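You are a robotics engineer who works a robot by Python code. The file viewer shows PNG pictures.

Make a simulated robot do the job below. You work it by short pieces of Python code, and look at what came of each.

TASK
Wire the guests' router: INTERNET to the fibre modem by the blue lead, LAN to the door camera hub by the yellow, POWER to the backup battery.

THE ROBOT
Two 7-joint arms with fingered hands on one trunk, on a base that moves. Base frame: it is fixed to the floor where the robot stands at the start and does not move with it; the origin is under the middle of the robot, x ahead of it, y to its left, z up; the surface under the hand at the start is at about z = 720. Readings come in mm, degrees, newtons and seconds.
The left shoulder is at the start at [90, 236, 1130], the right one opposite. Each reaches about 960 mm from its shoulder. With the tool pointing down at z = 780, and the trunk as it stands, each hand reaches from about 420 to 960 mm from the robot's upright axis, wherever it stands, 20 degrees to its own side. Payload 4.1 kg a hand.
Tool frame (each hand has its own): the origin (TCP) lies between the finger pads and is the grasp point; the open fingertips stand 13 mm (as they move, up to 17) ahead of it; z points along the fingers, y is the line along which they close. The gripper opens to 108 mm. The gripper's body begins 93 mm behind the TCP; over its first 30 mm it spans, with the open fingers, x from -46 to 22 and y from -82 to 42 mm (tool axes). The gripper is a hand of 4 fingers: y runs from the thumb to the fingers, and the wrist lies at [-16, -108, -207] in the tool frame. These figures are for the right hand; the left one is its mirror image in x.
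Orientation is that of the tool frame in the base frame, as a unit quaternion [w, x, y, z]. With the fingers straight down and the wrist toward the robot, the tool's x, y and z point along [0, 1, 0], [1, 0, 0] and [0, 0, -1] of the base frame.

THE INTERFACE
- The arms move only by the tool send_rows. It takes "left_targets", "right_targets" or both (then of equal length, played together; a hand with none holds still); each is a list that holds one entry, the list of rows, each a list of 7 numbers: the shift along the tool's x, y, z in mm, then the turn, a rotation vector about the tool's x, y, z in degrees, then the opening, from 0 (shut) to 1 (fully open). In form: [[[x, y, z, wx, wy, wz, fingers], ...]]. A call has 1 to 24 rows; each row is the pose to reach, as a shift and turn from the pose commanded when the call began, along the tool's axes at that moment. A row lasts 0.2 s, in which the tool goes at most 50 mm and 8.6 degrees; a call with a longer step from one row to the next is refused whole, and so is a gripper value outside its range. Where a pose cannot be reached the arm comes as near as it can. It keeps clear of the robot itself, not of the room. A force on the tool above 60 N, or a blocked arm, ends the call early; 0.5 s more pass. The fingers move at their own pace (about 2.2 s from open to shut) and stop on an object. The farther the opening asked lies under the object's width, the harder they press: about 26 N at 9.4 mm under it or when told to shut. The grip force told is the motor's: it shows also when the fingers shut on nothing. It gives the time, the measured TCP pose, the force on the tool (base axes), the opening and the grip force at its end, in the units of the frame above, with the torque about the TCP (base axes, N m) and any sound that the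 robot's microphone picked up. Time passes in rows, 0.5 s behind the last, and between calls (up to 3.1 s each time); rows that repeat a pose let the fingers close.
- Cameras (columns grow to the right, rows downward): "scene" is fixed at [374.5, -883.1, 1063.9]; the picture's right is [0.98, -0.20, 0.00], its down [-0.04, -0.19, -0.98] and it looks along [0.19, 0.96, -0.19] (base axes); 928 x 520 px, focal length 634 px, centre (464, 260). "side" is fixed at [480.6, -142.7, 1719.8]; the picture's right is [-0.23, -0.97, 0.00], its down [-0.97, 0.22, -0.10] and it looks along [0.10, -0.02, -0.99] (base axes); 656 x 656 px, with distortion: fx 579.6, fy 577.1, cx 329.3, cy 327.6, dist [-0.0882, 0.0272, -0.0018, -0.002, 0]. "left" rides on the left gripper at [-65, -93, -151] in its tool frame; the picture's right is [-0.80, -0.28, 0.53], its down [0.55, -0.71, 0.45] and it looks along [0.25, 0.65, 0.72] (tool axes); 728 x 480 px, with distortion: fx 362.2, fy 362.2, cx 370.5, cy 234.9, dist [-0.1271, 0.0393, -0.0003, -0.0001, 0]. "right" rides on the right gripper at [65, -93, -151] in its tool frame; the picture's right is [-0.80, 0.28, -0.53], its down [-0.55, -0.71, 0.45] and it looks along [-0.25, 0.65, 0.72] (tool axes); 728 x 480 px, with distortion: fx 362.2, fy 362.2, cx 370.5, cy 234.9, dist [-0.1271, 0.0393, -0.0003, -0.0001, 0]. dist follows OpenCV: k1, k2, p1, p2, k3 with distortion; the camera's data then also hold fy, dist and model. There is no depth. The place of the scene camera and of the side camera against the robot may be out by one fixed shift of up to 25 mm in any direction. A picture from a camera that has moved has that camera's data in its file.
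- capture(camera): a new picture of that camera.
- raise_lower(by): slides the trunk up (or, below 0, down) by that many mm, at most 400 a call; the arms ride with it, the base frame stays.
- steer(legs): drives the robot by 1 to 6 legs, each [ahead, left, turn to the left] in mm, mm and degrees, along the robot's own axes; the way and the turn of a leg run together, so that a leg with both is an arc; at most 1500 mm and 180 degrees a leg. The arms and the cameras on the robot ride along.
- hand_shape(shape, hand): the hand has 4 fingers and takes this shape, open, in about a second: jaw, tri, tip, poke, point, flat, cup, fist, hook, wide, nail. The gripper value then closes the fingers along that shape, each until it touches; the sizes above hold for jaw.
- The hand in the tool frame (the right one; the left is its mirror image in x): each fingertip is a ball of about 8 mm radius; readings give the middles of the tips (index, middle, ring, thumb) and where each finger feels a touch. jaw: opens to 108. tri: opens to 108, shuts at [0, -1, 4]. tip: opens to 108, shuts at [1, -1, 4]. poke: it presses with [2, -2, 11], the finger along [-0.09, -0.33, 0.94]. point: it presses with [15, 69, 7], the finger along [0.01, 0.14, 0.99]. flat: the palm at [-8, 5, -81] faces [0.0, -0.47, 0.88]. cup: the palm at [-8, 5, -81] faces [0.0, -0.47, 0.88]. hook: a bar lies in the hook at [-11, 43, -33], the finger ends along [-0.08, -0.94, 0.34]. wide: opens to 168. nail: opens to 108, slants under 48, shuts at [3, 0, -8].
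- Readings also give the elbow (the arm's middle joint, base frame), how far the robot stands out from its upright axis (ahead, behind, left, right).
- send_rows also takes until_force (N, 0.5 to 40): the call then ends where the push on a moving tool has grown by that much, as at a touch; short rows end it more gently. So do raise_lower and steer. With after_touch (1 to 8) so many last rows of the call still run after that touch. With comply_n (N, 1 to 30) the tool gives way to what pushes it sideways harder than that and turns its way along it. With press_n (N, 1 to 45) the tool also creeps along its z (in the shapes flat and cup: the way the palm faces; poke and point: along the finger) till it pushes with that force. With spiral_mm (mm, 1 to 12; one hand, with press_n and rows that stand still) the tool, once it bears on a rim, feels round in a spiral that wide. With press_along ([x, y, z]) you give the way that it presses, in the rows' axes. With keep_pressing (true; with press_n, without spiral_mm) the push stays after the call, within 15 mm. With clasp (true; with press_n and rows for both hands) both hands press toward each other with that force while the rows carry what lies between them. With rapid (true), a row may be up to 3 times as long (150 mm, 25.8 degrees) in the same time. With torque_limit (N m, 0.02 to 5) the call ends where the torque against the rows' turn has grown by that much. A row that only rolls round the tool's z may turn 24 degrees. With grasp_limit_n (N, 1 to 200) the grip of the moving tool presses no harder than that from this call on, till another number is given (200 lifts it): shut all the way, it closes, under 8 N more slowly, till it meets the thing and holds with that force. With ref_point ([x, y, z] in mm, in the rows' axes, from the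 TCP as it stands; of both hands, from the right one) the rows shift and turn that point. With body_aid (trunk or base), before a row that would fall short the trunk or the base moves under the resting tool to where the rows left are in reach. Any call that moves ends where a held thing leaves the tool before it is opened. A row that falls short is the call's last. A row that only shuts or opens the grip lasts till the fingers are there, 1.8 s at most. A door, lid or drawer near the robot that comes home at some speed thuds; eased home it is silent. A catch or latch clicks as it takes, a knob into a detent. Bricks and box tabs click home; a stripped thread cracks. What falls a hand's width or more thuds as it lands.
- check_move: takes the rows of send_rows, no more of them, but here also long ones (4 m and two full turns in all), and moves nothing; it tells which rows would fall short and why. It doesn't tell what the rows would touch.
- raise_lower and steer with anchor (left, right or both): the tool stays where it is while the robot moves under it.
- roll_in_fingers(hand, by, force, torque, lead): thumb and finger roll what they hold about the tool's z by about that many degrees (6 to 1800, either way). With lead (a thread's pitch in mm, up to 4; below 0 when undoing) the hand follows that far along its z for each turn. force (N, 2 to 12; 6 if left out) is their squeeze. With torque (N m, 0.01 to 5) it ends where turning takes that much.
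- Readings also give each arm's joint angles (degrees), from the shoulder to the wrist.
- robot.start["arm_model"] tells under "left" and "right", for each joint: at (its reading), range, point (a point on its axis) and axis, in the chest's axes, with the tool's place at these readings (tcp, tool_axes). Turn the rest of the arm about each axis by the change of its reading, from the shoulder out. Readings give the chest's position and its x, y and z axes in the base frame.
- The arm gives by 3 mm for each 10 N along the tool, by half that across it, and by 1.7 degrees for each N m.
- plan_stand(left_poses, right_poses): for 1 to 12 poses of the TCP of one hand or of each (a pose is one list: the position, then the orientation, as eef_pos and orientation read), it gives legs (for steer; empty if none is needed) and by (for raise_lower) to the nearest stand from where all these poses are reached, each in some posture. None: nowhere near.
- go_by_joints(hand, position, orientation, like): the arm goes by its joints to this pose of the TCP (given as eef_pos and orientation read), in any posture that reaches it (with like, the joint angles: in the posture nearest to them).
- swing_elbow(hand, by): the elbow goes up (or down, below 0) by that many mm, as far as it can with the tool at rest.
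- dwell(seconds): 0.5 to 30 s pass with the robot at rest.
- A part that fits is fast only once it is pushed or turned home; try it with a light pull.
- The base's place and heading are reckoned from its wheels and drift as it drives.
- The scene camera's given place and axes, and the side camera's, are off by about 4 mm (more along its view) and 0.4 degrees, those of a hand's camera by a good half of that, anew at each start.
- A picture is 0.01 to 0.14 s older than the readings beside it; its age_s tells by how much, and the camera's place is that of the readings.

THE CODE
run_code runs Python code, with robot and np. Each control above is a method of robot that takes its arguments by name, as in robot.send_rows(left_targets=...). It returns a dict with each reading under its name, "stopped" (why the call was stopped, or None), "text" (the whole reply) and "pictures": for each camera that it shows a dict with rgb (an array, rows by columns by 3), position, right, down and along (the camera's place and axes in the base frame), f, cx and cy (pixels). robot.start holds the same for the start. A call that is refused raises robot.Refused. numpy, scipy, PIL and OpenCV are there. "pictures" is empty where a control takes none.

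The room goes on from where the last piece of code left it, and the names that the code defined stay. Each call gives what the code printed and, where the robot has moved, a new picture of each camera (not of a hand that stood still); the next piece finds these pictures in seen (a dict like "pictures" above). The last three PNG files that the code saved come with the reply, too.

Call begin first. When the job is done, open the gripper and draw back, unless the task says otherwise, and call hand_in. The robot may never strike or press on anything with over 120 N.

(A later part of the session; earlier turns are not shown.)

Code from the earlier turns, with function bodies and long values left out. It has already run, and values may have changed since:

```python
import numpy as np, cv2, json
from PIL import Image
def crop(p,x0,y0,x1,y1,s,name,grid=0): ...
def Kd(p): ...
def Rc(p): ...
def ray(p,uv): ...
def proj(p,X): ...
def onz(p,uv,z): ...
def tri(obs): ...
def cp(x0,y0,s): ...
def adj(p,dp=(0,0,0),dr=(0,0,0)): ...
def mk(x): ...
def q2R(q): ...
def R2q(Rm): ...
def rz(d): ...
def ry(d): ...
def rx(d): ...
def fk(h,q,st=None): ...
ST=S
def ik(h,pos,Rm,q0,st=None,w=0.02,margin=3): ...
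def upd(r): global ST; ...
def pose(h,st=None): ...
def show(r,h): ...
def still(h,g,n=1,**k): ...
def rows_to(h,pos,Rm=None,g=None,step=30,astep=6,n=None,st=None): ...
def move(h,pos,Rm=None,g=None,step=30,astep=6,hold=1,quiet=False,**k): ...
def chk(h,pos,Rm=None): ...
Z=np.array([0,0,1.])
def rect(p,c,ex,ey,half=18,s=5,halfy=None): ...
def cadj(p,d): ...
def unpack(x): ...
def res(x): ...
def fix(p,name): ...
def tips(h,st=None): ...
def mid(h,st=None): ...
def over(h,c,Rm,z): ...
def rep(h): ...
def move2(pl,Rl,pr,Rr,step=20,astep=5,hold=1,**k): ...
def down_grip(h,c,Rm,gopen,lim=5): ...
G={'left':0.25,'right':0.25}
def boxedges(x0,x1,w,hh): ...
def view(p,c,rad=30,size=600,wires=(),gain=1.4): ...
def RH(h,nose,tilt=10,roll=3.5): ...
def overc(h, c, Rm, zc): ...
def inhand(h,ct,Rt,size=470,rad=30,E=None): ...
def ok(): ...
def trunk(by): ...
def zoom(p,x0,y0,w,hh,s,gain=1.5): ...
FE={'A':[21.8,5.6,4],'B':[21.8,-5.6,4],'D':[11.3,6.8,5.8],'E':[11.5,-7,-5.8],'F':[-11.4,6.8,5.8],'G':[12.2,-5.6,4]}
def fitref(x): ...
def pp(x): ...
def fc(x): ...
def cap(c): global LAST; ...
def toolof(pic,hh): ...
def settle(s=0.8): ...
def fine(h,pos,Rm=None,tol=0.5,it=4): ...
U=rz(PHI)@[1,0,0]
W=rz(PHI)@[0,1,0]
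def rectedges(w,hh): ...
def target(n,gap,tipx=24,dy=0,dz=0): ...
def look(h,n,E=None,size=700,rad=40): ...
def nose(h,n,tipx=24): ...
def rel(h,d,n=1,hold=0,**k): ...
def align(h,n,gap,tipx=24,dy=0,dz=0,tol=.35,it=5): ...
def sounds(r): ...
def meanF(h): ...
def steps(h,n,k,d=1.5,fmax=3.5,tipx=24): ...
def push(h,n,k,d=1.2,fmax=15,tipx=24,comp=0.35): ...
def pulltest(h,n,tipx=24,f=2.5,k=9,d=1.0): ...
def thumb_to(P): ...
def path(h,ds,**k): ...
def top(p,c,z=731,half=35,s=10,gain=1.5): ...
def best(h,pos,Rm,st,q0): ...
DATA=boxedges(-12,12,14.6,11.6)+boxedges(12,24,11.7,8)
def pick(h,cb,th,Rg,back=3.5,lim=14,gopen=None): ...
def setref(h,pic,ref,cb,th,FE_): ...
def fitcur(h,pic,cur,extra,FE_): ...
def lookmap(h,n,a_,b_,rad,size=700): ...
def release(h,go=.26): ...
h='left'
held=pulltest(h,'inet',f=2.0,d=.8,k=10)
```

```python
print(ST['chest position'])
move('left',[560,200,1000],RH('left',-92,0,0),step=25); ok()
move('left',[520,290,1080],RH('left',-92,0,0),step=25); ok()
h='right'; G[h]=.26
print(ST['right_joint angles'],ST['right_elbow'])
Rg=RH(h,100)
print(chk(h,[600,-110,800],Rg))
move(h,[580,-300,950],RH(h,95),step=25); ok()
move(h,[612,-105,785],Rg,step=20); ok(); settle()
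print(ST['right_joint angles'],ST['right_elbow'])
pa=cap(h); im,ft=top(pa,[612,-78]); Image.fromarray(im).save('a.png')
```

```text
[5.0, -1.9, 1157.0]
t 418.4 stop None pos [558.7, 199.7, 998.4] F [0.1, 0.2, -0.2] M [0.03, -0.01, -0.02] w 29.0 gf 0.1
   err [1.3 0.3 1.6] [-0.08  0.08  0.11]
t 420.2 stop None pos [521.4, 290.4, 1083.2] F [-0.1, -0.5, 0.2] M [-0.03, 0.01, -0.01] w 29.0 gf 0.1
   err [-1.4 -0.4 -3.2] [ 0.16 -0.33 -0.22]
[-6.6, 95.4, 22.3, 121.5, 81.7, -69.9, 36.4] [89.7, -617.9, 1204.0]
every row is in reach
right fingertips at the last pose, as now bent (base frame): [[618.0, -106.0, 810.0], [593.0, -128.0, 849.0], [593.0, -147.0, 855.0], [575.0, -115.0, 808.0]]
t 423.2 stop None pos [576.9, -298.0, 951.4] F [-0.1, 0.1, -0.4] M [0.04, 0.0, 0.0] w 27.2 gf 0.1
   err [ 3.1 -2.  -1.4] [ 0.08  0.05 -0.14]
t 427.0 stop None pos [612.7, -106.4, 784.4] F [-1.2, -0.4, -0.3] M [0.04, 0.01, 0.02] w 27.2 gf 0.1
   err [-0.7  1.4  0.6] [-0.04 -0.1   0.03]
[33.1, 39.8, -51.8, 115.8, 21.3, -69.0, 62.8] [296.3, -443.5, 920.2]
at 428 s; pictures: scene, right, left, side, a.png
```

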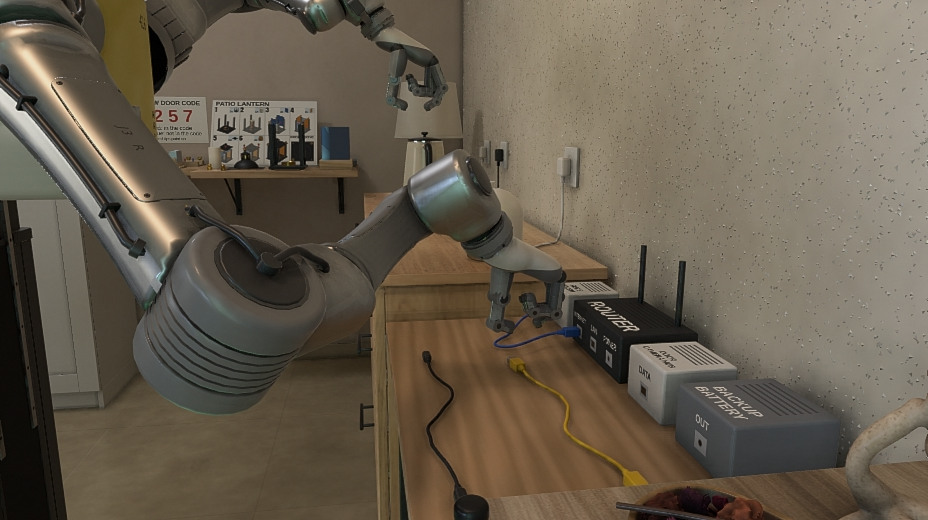

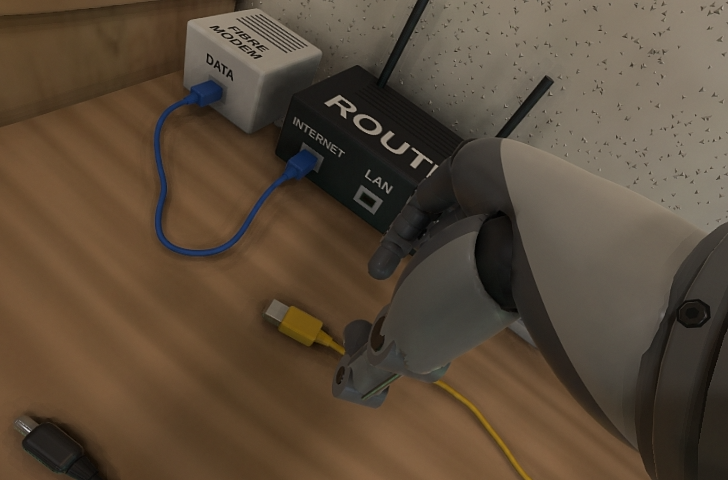

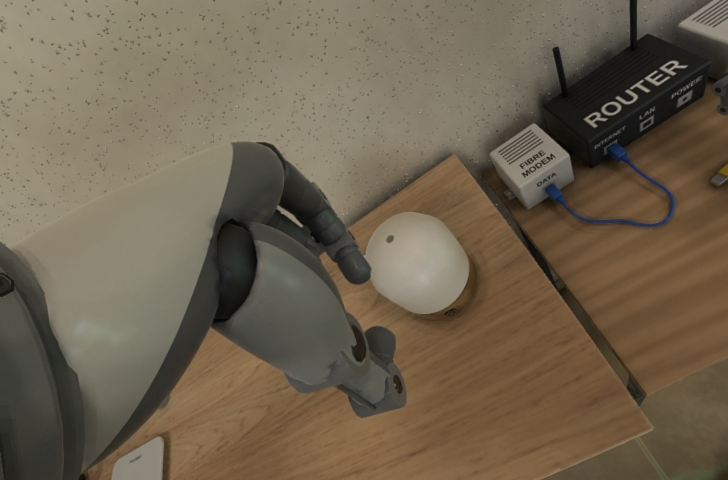

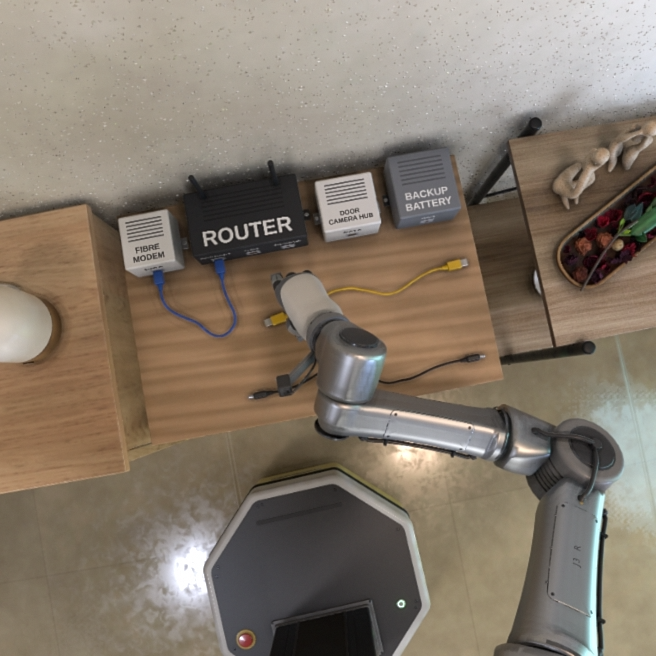

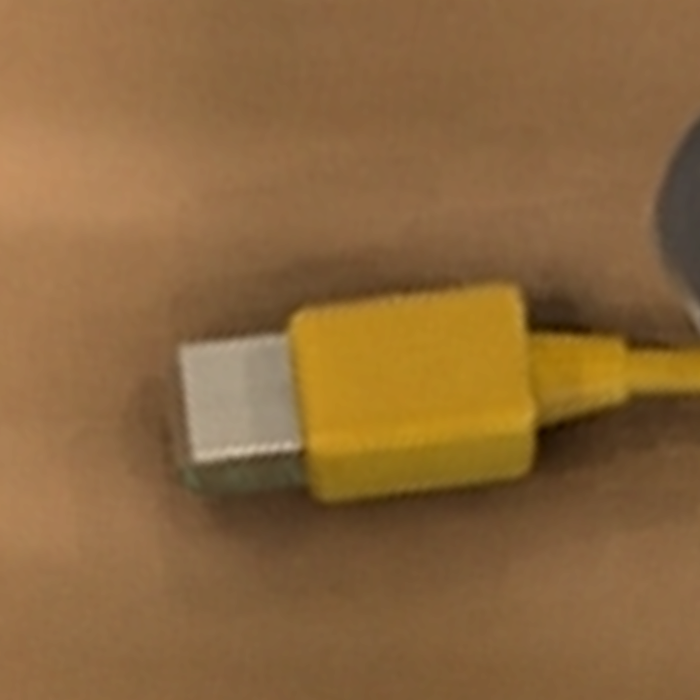

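```python
h='right'
cb=ft(414,366); cb[2]=725.5; th=96.4; print(cb)
upd(robot.swing_elbow(hand=h,by=50)); print(ST['right_joint angles'],ST['right_elbow']); settle()
Rg=RH(h,th)
move(h,overc(h,cb-rz(th)@[3.5,0,0],Rg,760),Rg,step=10); ok(); settle()
w=[(DATA,cb,rz(th))]
Image.fromarray(np.hstack([view(cap(h),cb,wires=w)[0],view(cap('scene'),cb,wires=w)[0]])).save('b.png')
pick(h,cb,th,Rg)
pl0=cap(h); ps0=cap('scene')
Image.fromarray(np.hstack([zoom(pl0,308,256,88,66,8,1.5),view(ps0,cb,size=528)[0]])).save('a.png')
```

```text
[610.4 -84.4 725.5]
[41.3, 46.8, -64.0, 116.3, 21.6, -63.2, 74.5] [321.9, -468.8, 971.8]
t 430.8 stop None pos [611.5, -85.7, 751.5] F [0.5, 0.5, 0.0] M [-0.01, -0.01, -0.02] w 27.2 gf 0.0
   err [-0.57 -1.08  0.11] [ 0.12 -0.16  0.02]
t 436.3 stop None pos [610.1, -86.7, 720.2] F [1.2, -0.7, 4.5] M [-0.03, 0.06, 0.05] w 28.4 gf 0.1
   tips [0.7, 21.7, -8.1] [0.1, -21.2, -8.8] touch [None, None, None, [-5.5, -16.9, -0.8]] []
[[631.18 -85.21 729.71]
 [588.64 -90.41 727.46]]
t 439.5 stop None pos [610.4, -84.8, 719.6] F [0.3, -0.5, 3.6] M [0.0, 0.07, 0.01] w 12.5 gf 5.5
   tips [2.0, 12.6, -8.5] [1.6, -13.6, -9.0] touch [[2.1, 7.9, -7.4], None, None, [0.3, -9.8, -6.2]] []
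[[622.28 -83.08 729.13]
 [596.3  -86.3  727.82]]
t 441.0 stop None pos [610.6, -84.6, 719.5] F [1.1, -0.3, 1.6] M [-0.02, 0.02, 0.03] w 11.1 gf 14.1
   tips [4.0, 11.7, -7.8] [0.7, -13.6, -9.9] touch [[4.4, 8.1, -8.5], None, None, [1.4, -8.1, -7.3]] []
[[621.39 -80.89 728.64]
 [596.57 -87.15 728.45]]
at 441 s; pictures: scene, right, side, b.png, a.png
```

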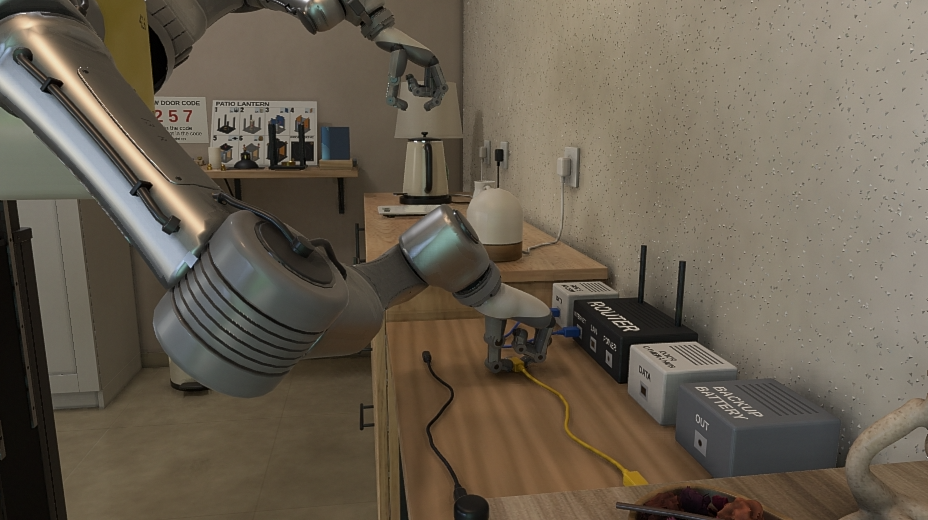

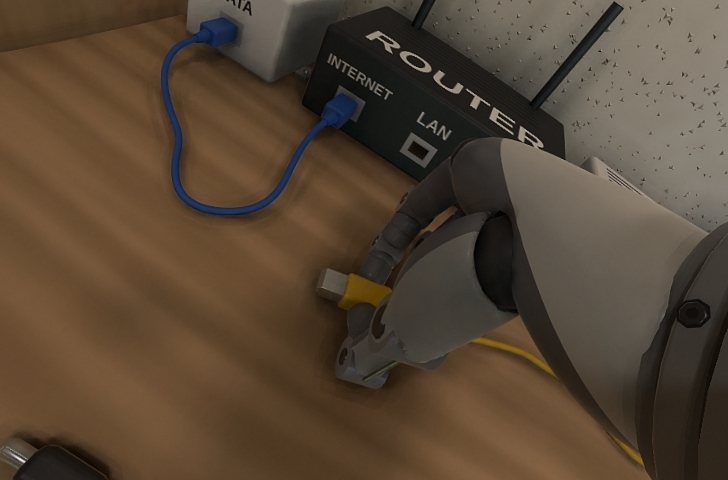

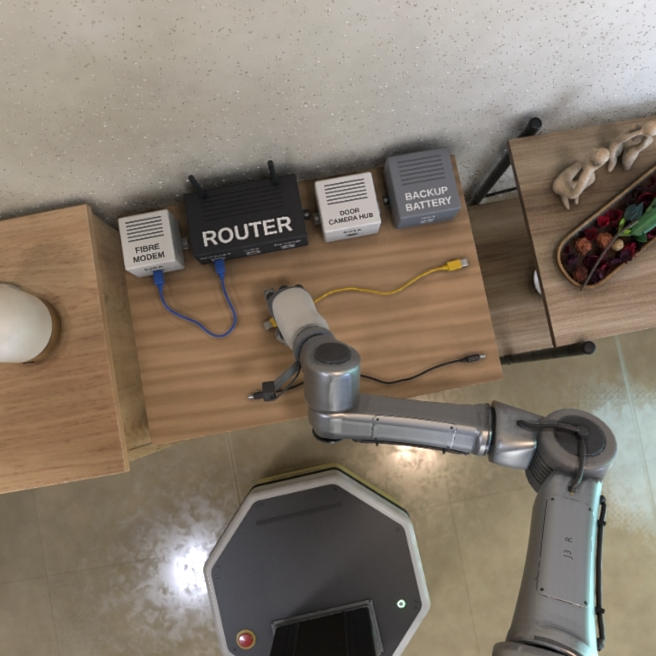

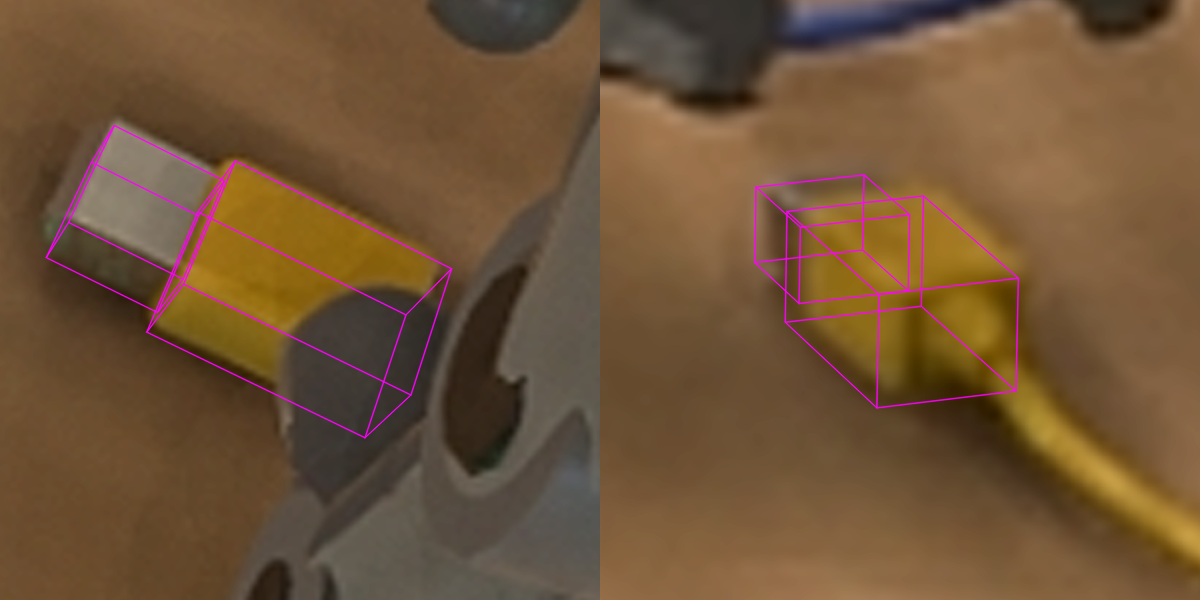

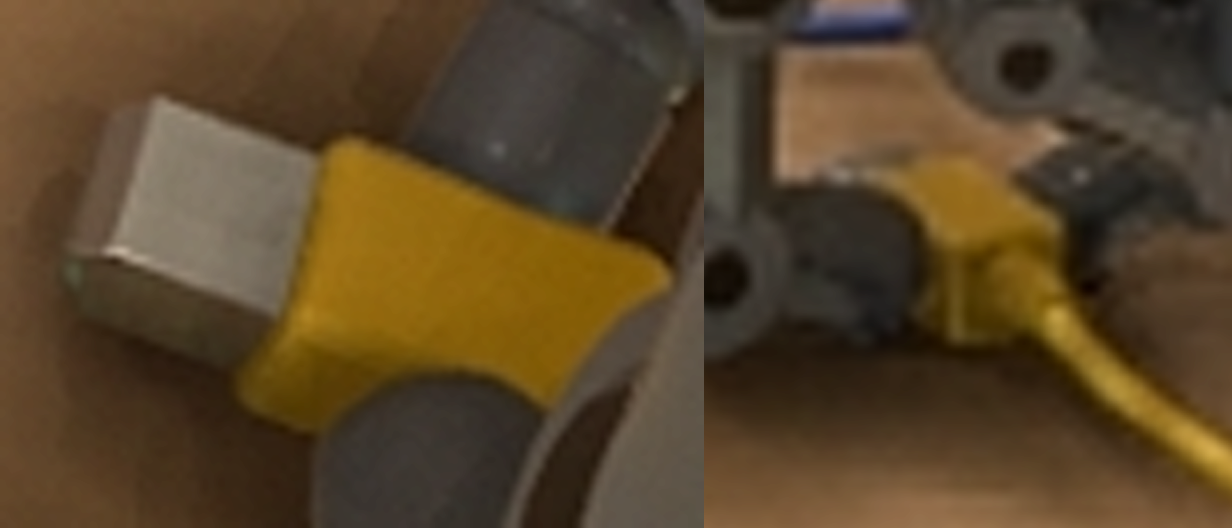

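```python
h='right'
FEr={k:[v[0],-v[1],v[2]] for k,v in FE.items()}
z8r=cp(308,256,8)
ref={k:np.array(z8r(*v)) for k,v in {'A':(160,97),'B':(110,254),'D':(350,138),'E':(238,385),'F':(670,275),'G':(277,318)}.items()}
cb[2]=725.8
ct0,Rt0,bias=setref(h,pl0,ref,cb,th,FEr); ct,Rt=ct0,Rt0; print(ct0)
rel(h,Z*6,n=3,hold=1); rep(h); ok()
still(h,0,5,grasp_limit_n=22); rep(h); ok()
rel(h,Z*26,n=5); ok()
move(h,[635,-90,752],RH(h,45),step=6,astep=4); ok()
print(chk(h,*target('lan',40,dz=3)))
move(h,*target('lan',40,dz=3),step=6,astep=4); ok(); settle(); rep(h); print(ST['right_joint angles'],ST['right_elbow'])
pl=cap(h); ps=cap('scene')
Image.fromarray(np.hstack([zoom(pl0,308,256,88,66,8,1.5),zoom(pl,308,256,88,66,8,1.8)])).save('a.png')
Image.fromarray(look(h,'lan',rad=48)).save('b.png')
```

```text
ref [609.12 -80.09 101.61] [ 1.47  0.64  1.84 -0.71 -1.05 -0.21 -1.64  2.33 -0.33 -0.63 -0.44 -1.27]
[ 4.16 -0.86 -6.8 ]
t 442.0 stop None pos [610.4, -86.2, 725.5] F [-0.2, -0.2, -0.3] M [0.0, -0.01, -0.01] w 11.1 gf 14.0
   tips [4.0, 11.7, -7.8] [0.7, -13.6, -9.9] touch [[4.3, 8.1, -7.9], None, None, [1.2, -6.5, -7.9]] []
t 443.1 stop None pos [610.5, -86.4, 725.4] F [0.2, 0.9, -0.1] M [0.0, 0.01, -0.03] w 10.0 gf 21.7
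   tips [3.4, 12.2, -7.8] [1.0, -13.2, -9.9] touch [[2.1, 7.5, -7.6], None, None, [-0.3, -7.8, -6.1]] []
t 447.4 stop None pos [635.3, -86.6, 752.5] F [0.0, 0.8, 0.1] M [0.01, 0.0, -0.03] w 9.6 gf 21.9
   err [-0.3 -3.4 -0.5] [ 0.21 -0.04 -0.44]
every row is in reach
right fingertips at the last pose, as now bent (base frame): [[662.0, -80.0, 749.0], [643.0, -60.0, 800.0], [625.0, -54.0, 804.0], [664.0, -55.0, 748.0]]
t 450.9 stop None pos [662.3, -68.7, 738.4] F [0.1, 0.0, 0.1] M [0.02, 0.01, 0.0] w 9.6 gf 22.0
   err [0.07 1.44 1.04] [ 0.02 -0.4   0.11]
t 451.8 stop None pos [662.2, -68.3, 738.5] F [-0.1, -0.1, 0.1] M [0.0, -0.01, 0.0] w 9.6 gf 21.8
   tips [3.4, 12.2, -7.8] [2.3, -11.9, -9.7] touch [[1.4, 7.8, -7.4], None, None, [2.1, -7.2, -9.0]] []
[64.4, 12.0, -78.1, 70.4, 49.7, -116.1, 170.1] [435.8, -222.7, 1001.2]
at 452 s; pictures: scene, right, side, a.png, b.png
```

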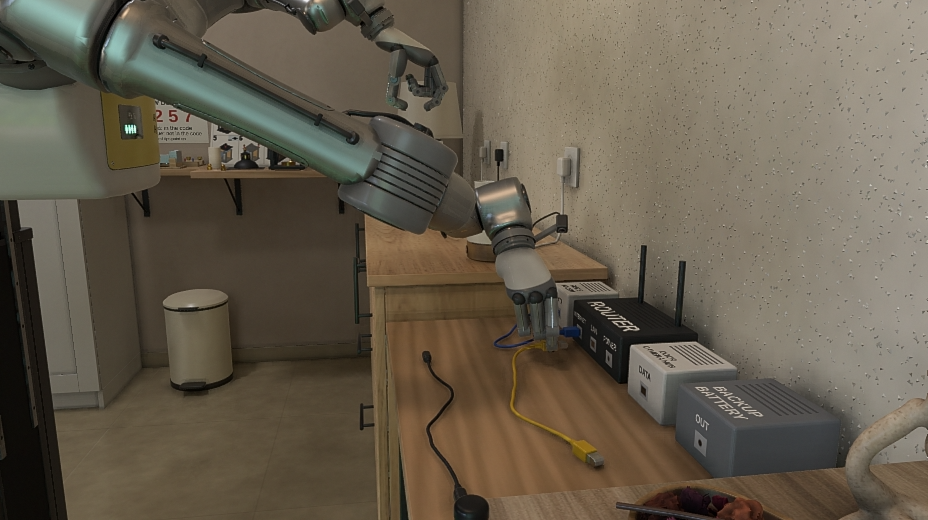

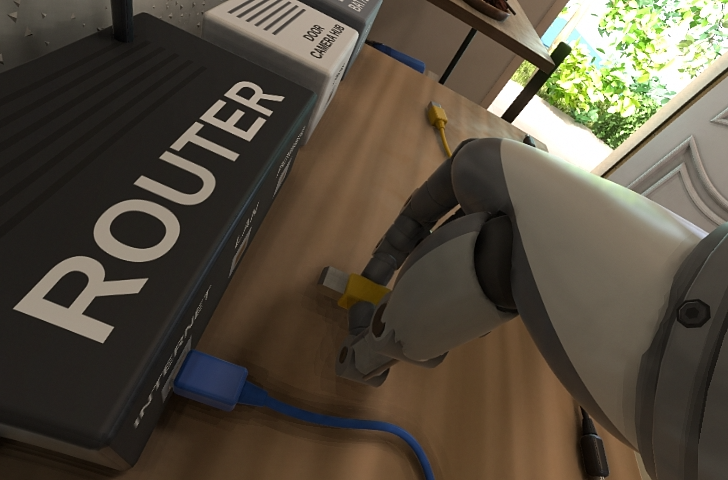

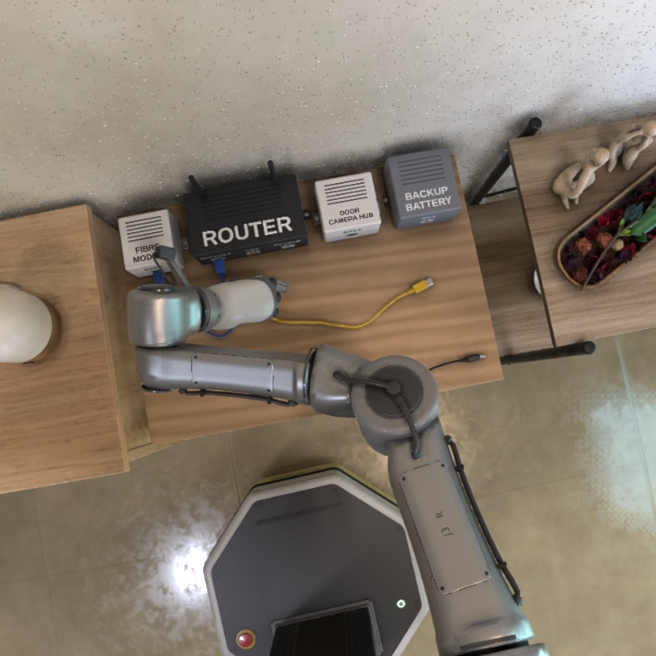

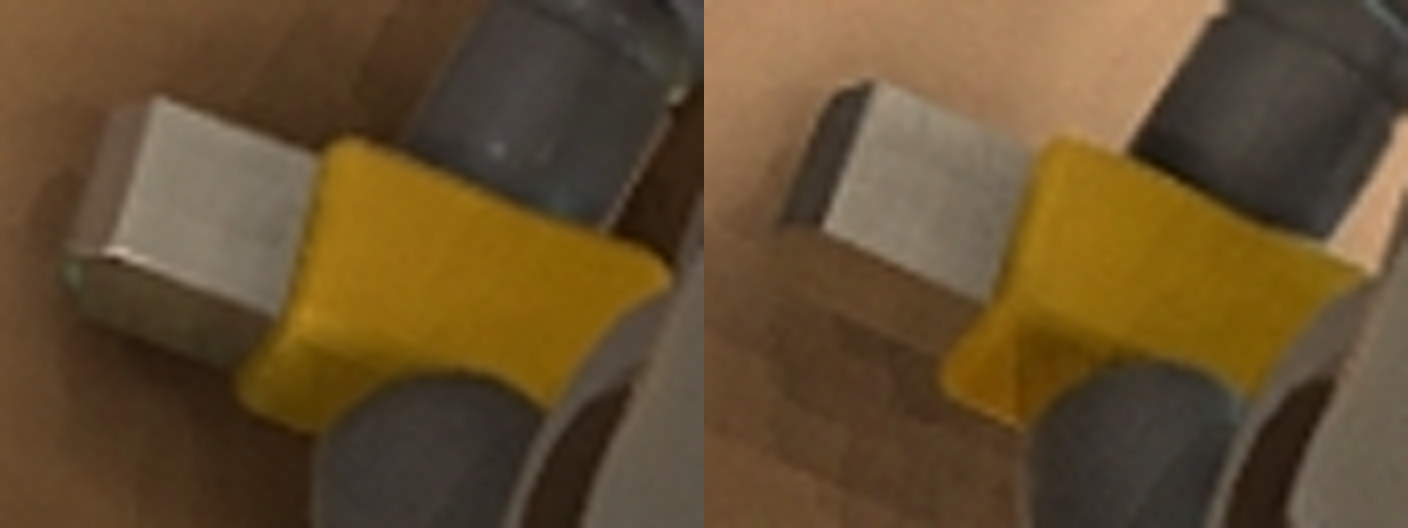

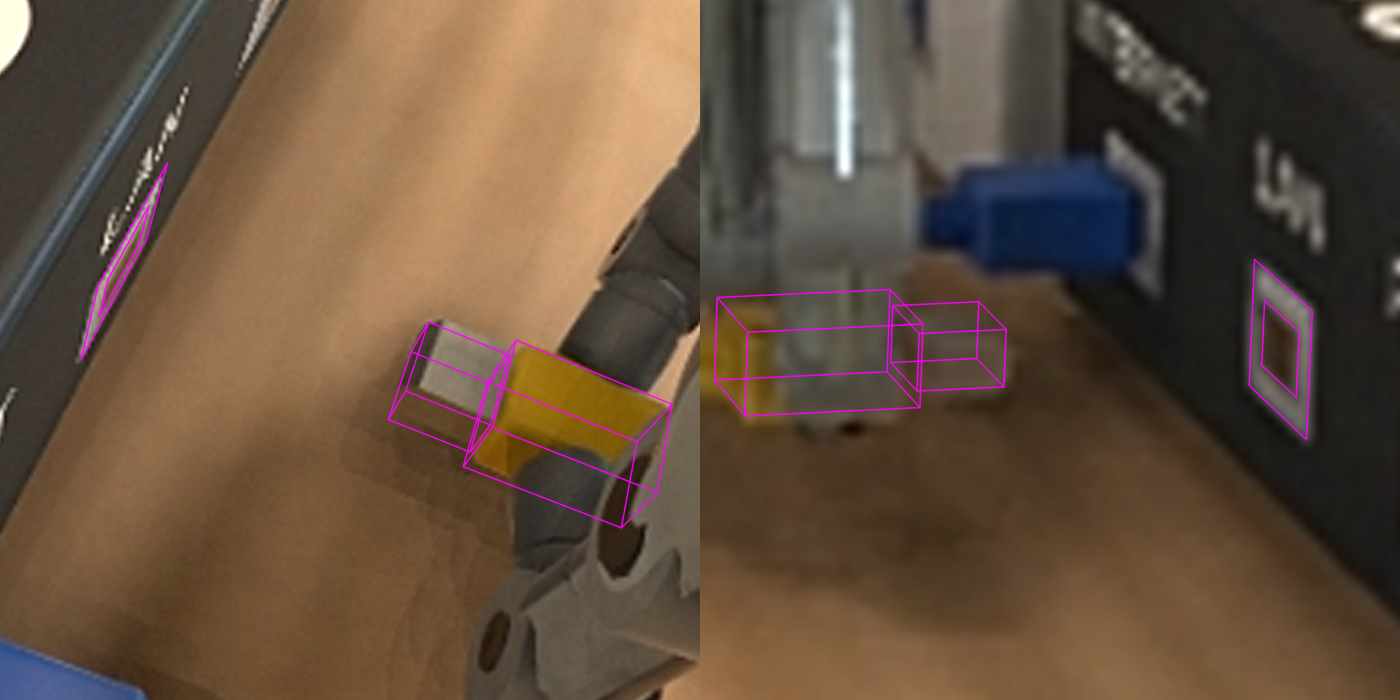

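```python
def avg(c,n=4):
    ps_=[cap(c) for i in range(n)]; q=dict(ps_[-1]); q['rgb']=np.mean([p['rgb'].astype(float) for p in ps_],0).astype(np.uint8); return q
def stretch(im,lo=1,hi=99):
    a_,b_=np.percentile(im,[lo,hi]); return np.clip((im.astype(float)-a_)/(b_-a_)*255,0,255).astype(np.uint8)
ps=avg('scene'); h='right'
p1,R1=toolof(pl,h); c=p1+R1@ct
v1,fb=view(ps,c+U*8,rad=30,size=700,gain=1); v2,_=view(ps,c+U*8,rad=30,size=700,gain=2,wires=[(DATA,c,R1@Rt)])
Image.fromarray(np.hstack([stretch(v1,1,96),v2])).save('a.png')
```

```text
at 452 s; pictures: a.png
```

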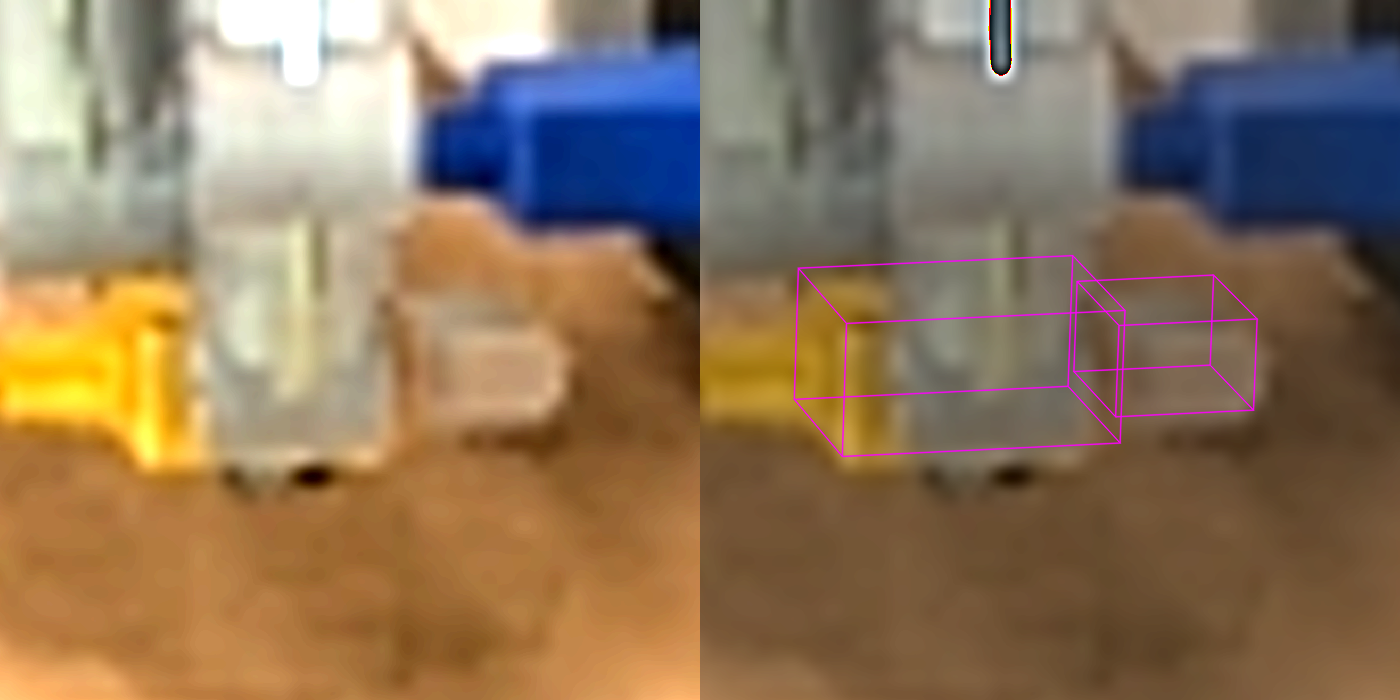

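```python
h='right'
cur={k:np.array(z8r(*v)) for k,v in {'A':(170,80),'B':(118,230),'D':(355,136),'E':(236,380),'G':(288,303)}.items()}
ct,Rt=fitcur(h,pl,cur,[(ps,[18,-5.85,0],fb(495,378),[1.5,.25]),(ps,[-11.7,-7,-5.6],fb(146,465),[1.5,.3])],FEr); print(ct,nose(h,'lan'))
move(h,*target('lan',20,dz=0,dy=0),step=3,astep=1,hold=1); ok(); settle(); print(nose(h,'lan'),ST['right_joint angles'])
i1=look(h,'lan',rad=40,size=600)
move(h,*target('lan',4.5,dz=0,dy=0),step=3,astep=1,hold=1); ok(); settle(); print(nose(h,'lan'),meanF(h),ST.get('right_touch'))
Image.fromarray(np.vstack([i1,look(h,'lan',rad=35,size=600)])).save('a.png')
```

```text
fit [-0.09 -0.26 -0.51  4.42 -1.99 -1.98] [ 0.15  1.92  0.72  0.38  0.8  -0.9  -0.03 -1.13 -1.69 -0.26 -0.37 -0.68 -0.21  0.24 -0.08 -0.21 -0.42  1.77 -0.4  -0.5 ]
[ 4.   -0.63 -6.3 ] (array([-40.19,  -2.16,   2.16]), array([ 4.4 , -1.49, -2.04]))
t 453.5 stop None pos [683.1, -67.5, 737.8] F [0.4, -1.3, -0.2] M [0.0, 0.01, -0.03] w 9.6 gf 22.2
   err [-0.86 -0.95 -0.67] [-0.21  0.41  0.42]
(array([-19.33,   0.75,   0.92]), array([ 0.35, -0.52, -0.4 ])) [67.0, 7.7, -81.2, 59.8, 49.5, -113.8, 163.9]
t 456.2 stop None pos [698.8, -69.8, 736.0] F [-0.7, -0.1, -0.4] M [0.0, 0.01, 0.02] w 10.4 gf 22.0
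   err [-1.08  0.7   1.13] [ 0.14 -0.11 -0.1 ]
(array([-3.47, -0.6 , -1.34]), array([-0.14,  0.22,  0.09])) [-0.08  0.25  0.09] [[1.7, 7.2, -8.5], None, None, [1.5, -6.9, -9.1]]
at 457 s; pictures: scene, right, side, a.png
```

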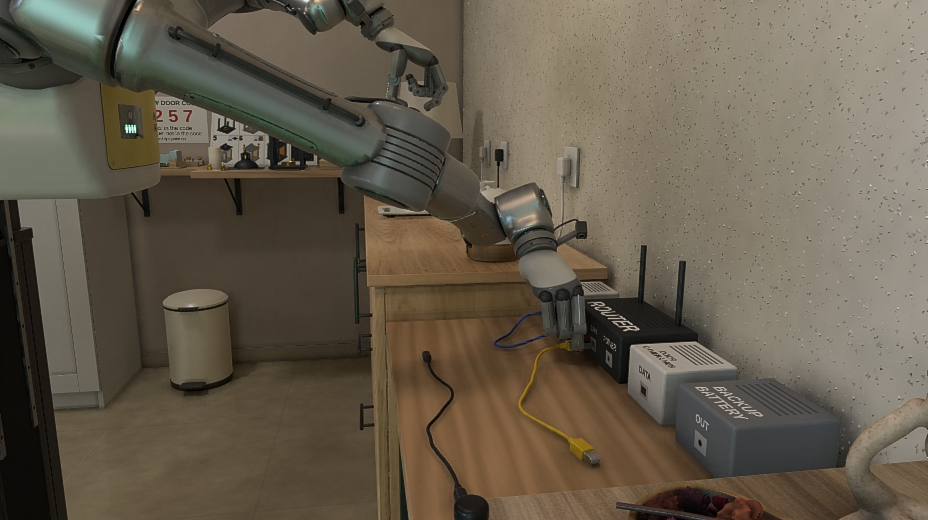

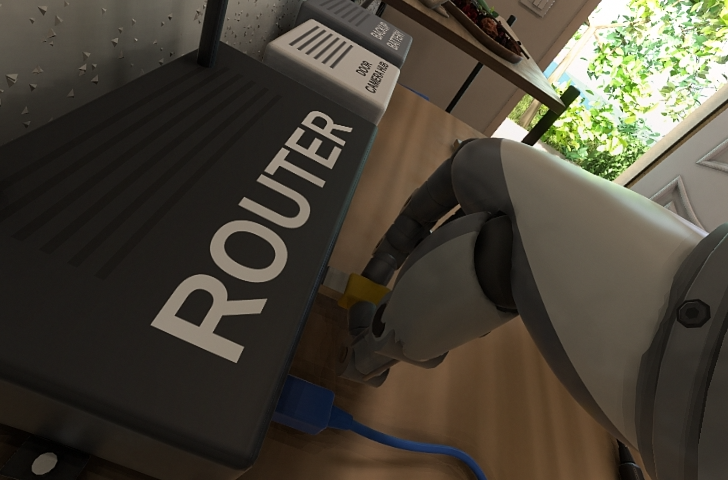

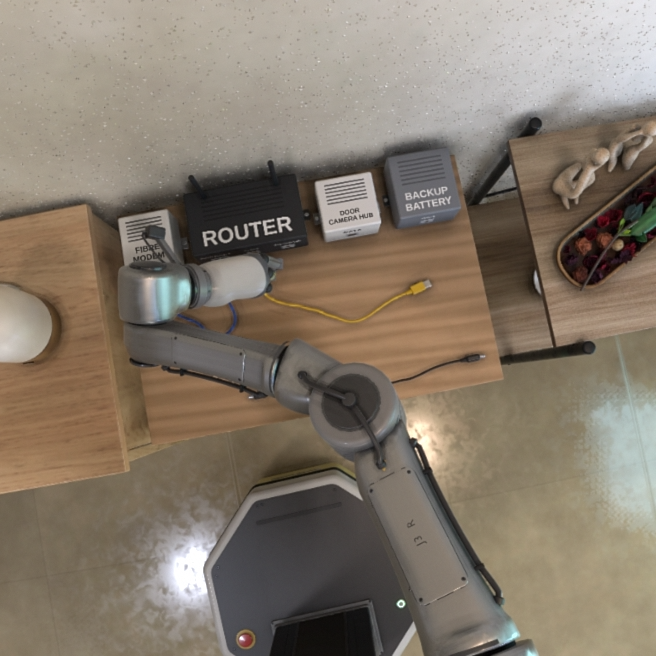

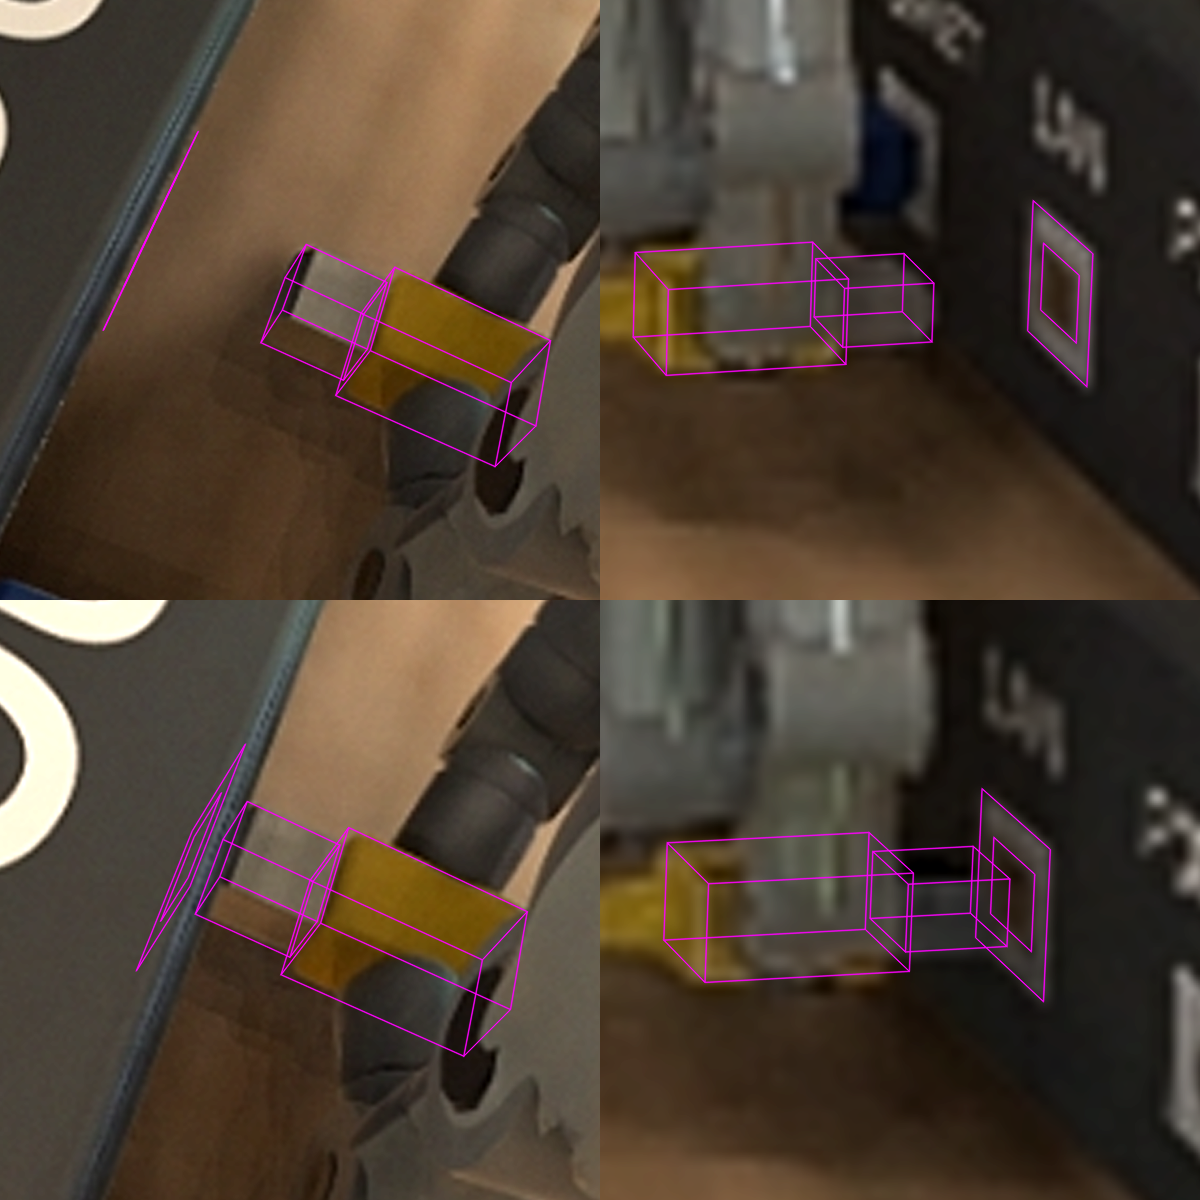

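```python
def probe(h,n,offs,tipx=24,d=1.3,fstop=3.8,deep=4.5):
    cur_=np.zeros(2)
    for o in offs:
        o=np.array(o,float)
        if np.any(o!=cur_): rel(h,W*(o-cur_)[0]+Z*(o-cur_)[1],n=1); cur_=o
        tot=0
        for i in range(10):
            r=rel(h,U*d,n=2); tot+=d; s=sounds(r); settle(.9); F=meanF(h); e=nose(h,n,tipx)[0]
            print(o,e,'F',F,'gf',ST[h+'_finger_force'],r['stopped'],s+sounds(ST))
            if r['stopped']: return False
            if e[0]>deep and -F[0]<6.5: return True
            if -F[0]>fstop and e[0]<deep-1 or -F[0]>6.5: break
        rel(h,-U*4.2,n=2); settle(.5)
    return False
h='right'
rel(h,Z*.8+W*.6,n=1)
print(probe(h,'lan',[(0,0),(1.1,0),(-1.1,0)]))
Image.fromarray(look(h,'lan',rad=35)).save('a.png')
```

```text
[0. 0.] [-3.96 -1.02  0.26] F [ 0.12  0.23 -0.24] gf 22.0 None []
[0. 0.] [-2.78 -0.47  1.86] F [ 0.14 -0.03  0.04] gf 22.1 None []
[0. 0.] [-0.28 -0.47  1.06] F [-0.06 -0.15 -0.02] gf 22.2 None []
[0. 0.] [ 0.31 -0.14  0.66] F [-0.15 -0.16  0.06] gf 22.3 None []
[0. 0.] [2.07 0.64 0.6 ] F [-0.47  0.36 -0.47] gf 22.0 None []
[0. 0.] [2.16 0.88 1.51] F [-2.56  0.67 -0.66] gf 21.9 None []
[0. 0.] [2.84 0.91 1.27] F [-6.6   0.43 -0.5 ] gf 22.0 None []
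[1.1 0. ] [2.46 0.8  1.41] F [ 0.25 -0.25 -0.13] gf 22.6 None []
[1.1 0. ] [2.84 1.21 0.51] F [-2.41 -0.28 -0.79] gf 22.3 None []
[1.1 0. ] [3.13 1.62 0.61] F [-4.95 -0.3  -1.  ] gf 21.9 None []
[-1.1  0. ] [ 0.82 -0.77  2.21] F [-2.97 -0.05 -0.62] gf 21.4 None []
[-1.1  0. ] [ 1.23 -0.86  0.71] F [-6.57  0.56  0.19] gf 21.7 None []
False
at 484 s; pictures: scene, side, a.png
```

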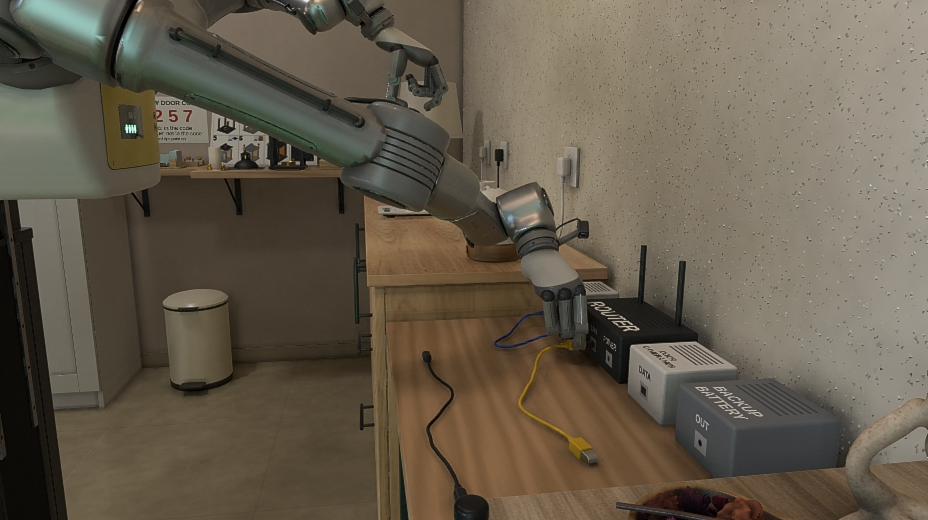

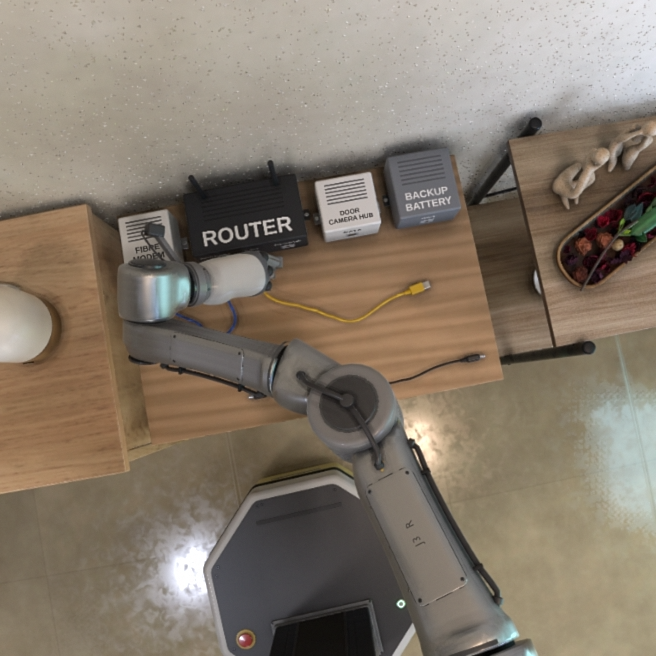

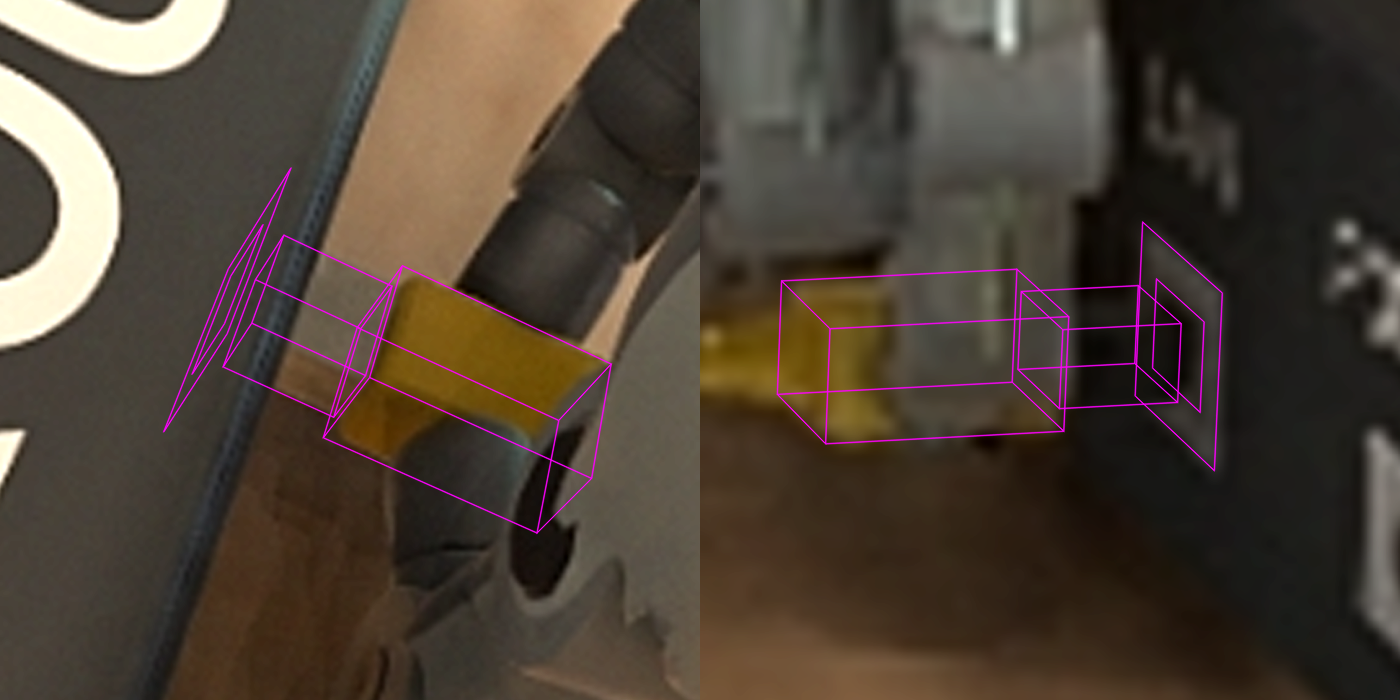

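```python
h='right'
rel(h,W*1.6-Z*1.0,n=1)
print(probe(h,'lan',[(0,0),(0,-.8)]))
Image.fromarray(look(h,'lan',rad=35)).save('a.png')
```

```text
[0. 0.] [-1.07  1.35  0.11] F [-0.12  0.    0.05] gf 21.6 None []
[0. 0.] [ 1.   -0.27  0.81] F [-0.02 -0.15 -0.19] gf 22.3 None []
[0. 0.] [ 1.92 -0.63  0.21] F [-0.89 -0.66 -0.37] gf 10.1 None []
[0. 0.] [1.84 0.87 0.67] F [-4.49 -1.4  -0.21] gf 21.8 None []
[ 0.  -0.8] [ 0.06  0.8  -0.69] F [ 0.08 -0.16 -0.17] gf 22.3 None []
[ 0.  -0.8] [ 1.58  0.36 -0.59] F [-0.42  0.08  0.45] gf 21.6 None []
[ 0.  -0.8] [ 1.97  0.58 -0.69] F [-3.43 -0.36  0.68] gf 22.0 None []
[ 0.  -0.8] [ 3.64  1.35 -0.79] F [-4.96 -0.53  0.76] gf 21.2 None []
[ 0.  -0.8] [ 3.93  1.26 -0.74] F [-7.85 -0.74  0.89] gf 22.0 None []
False
at 505 s; pictures: scene, right, side, a.png
```

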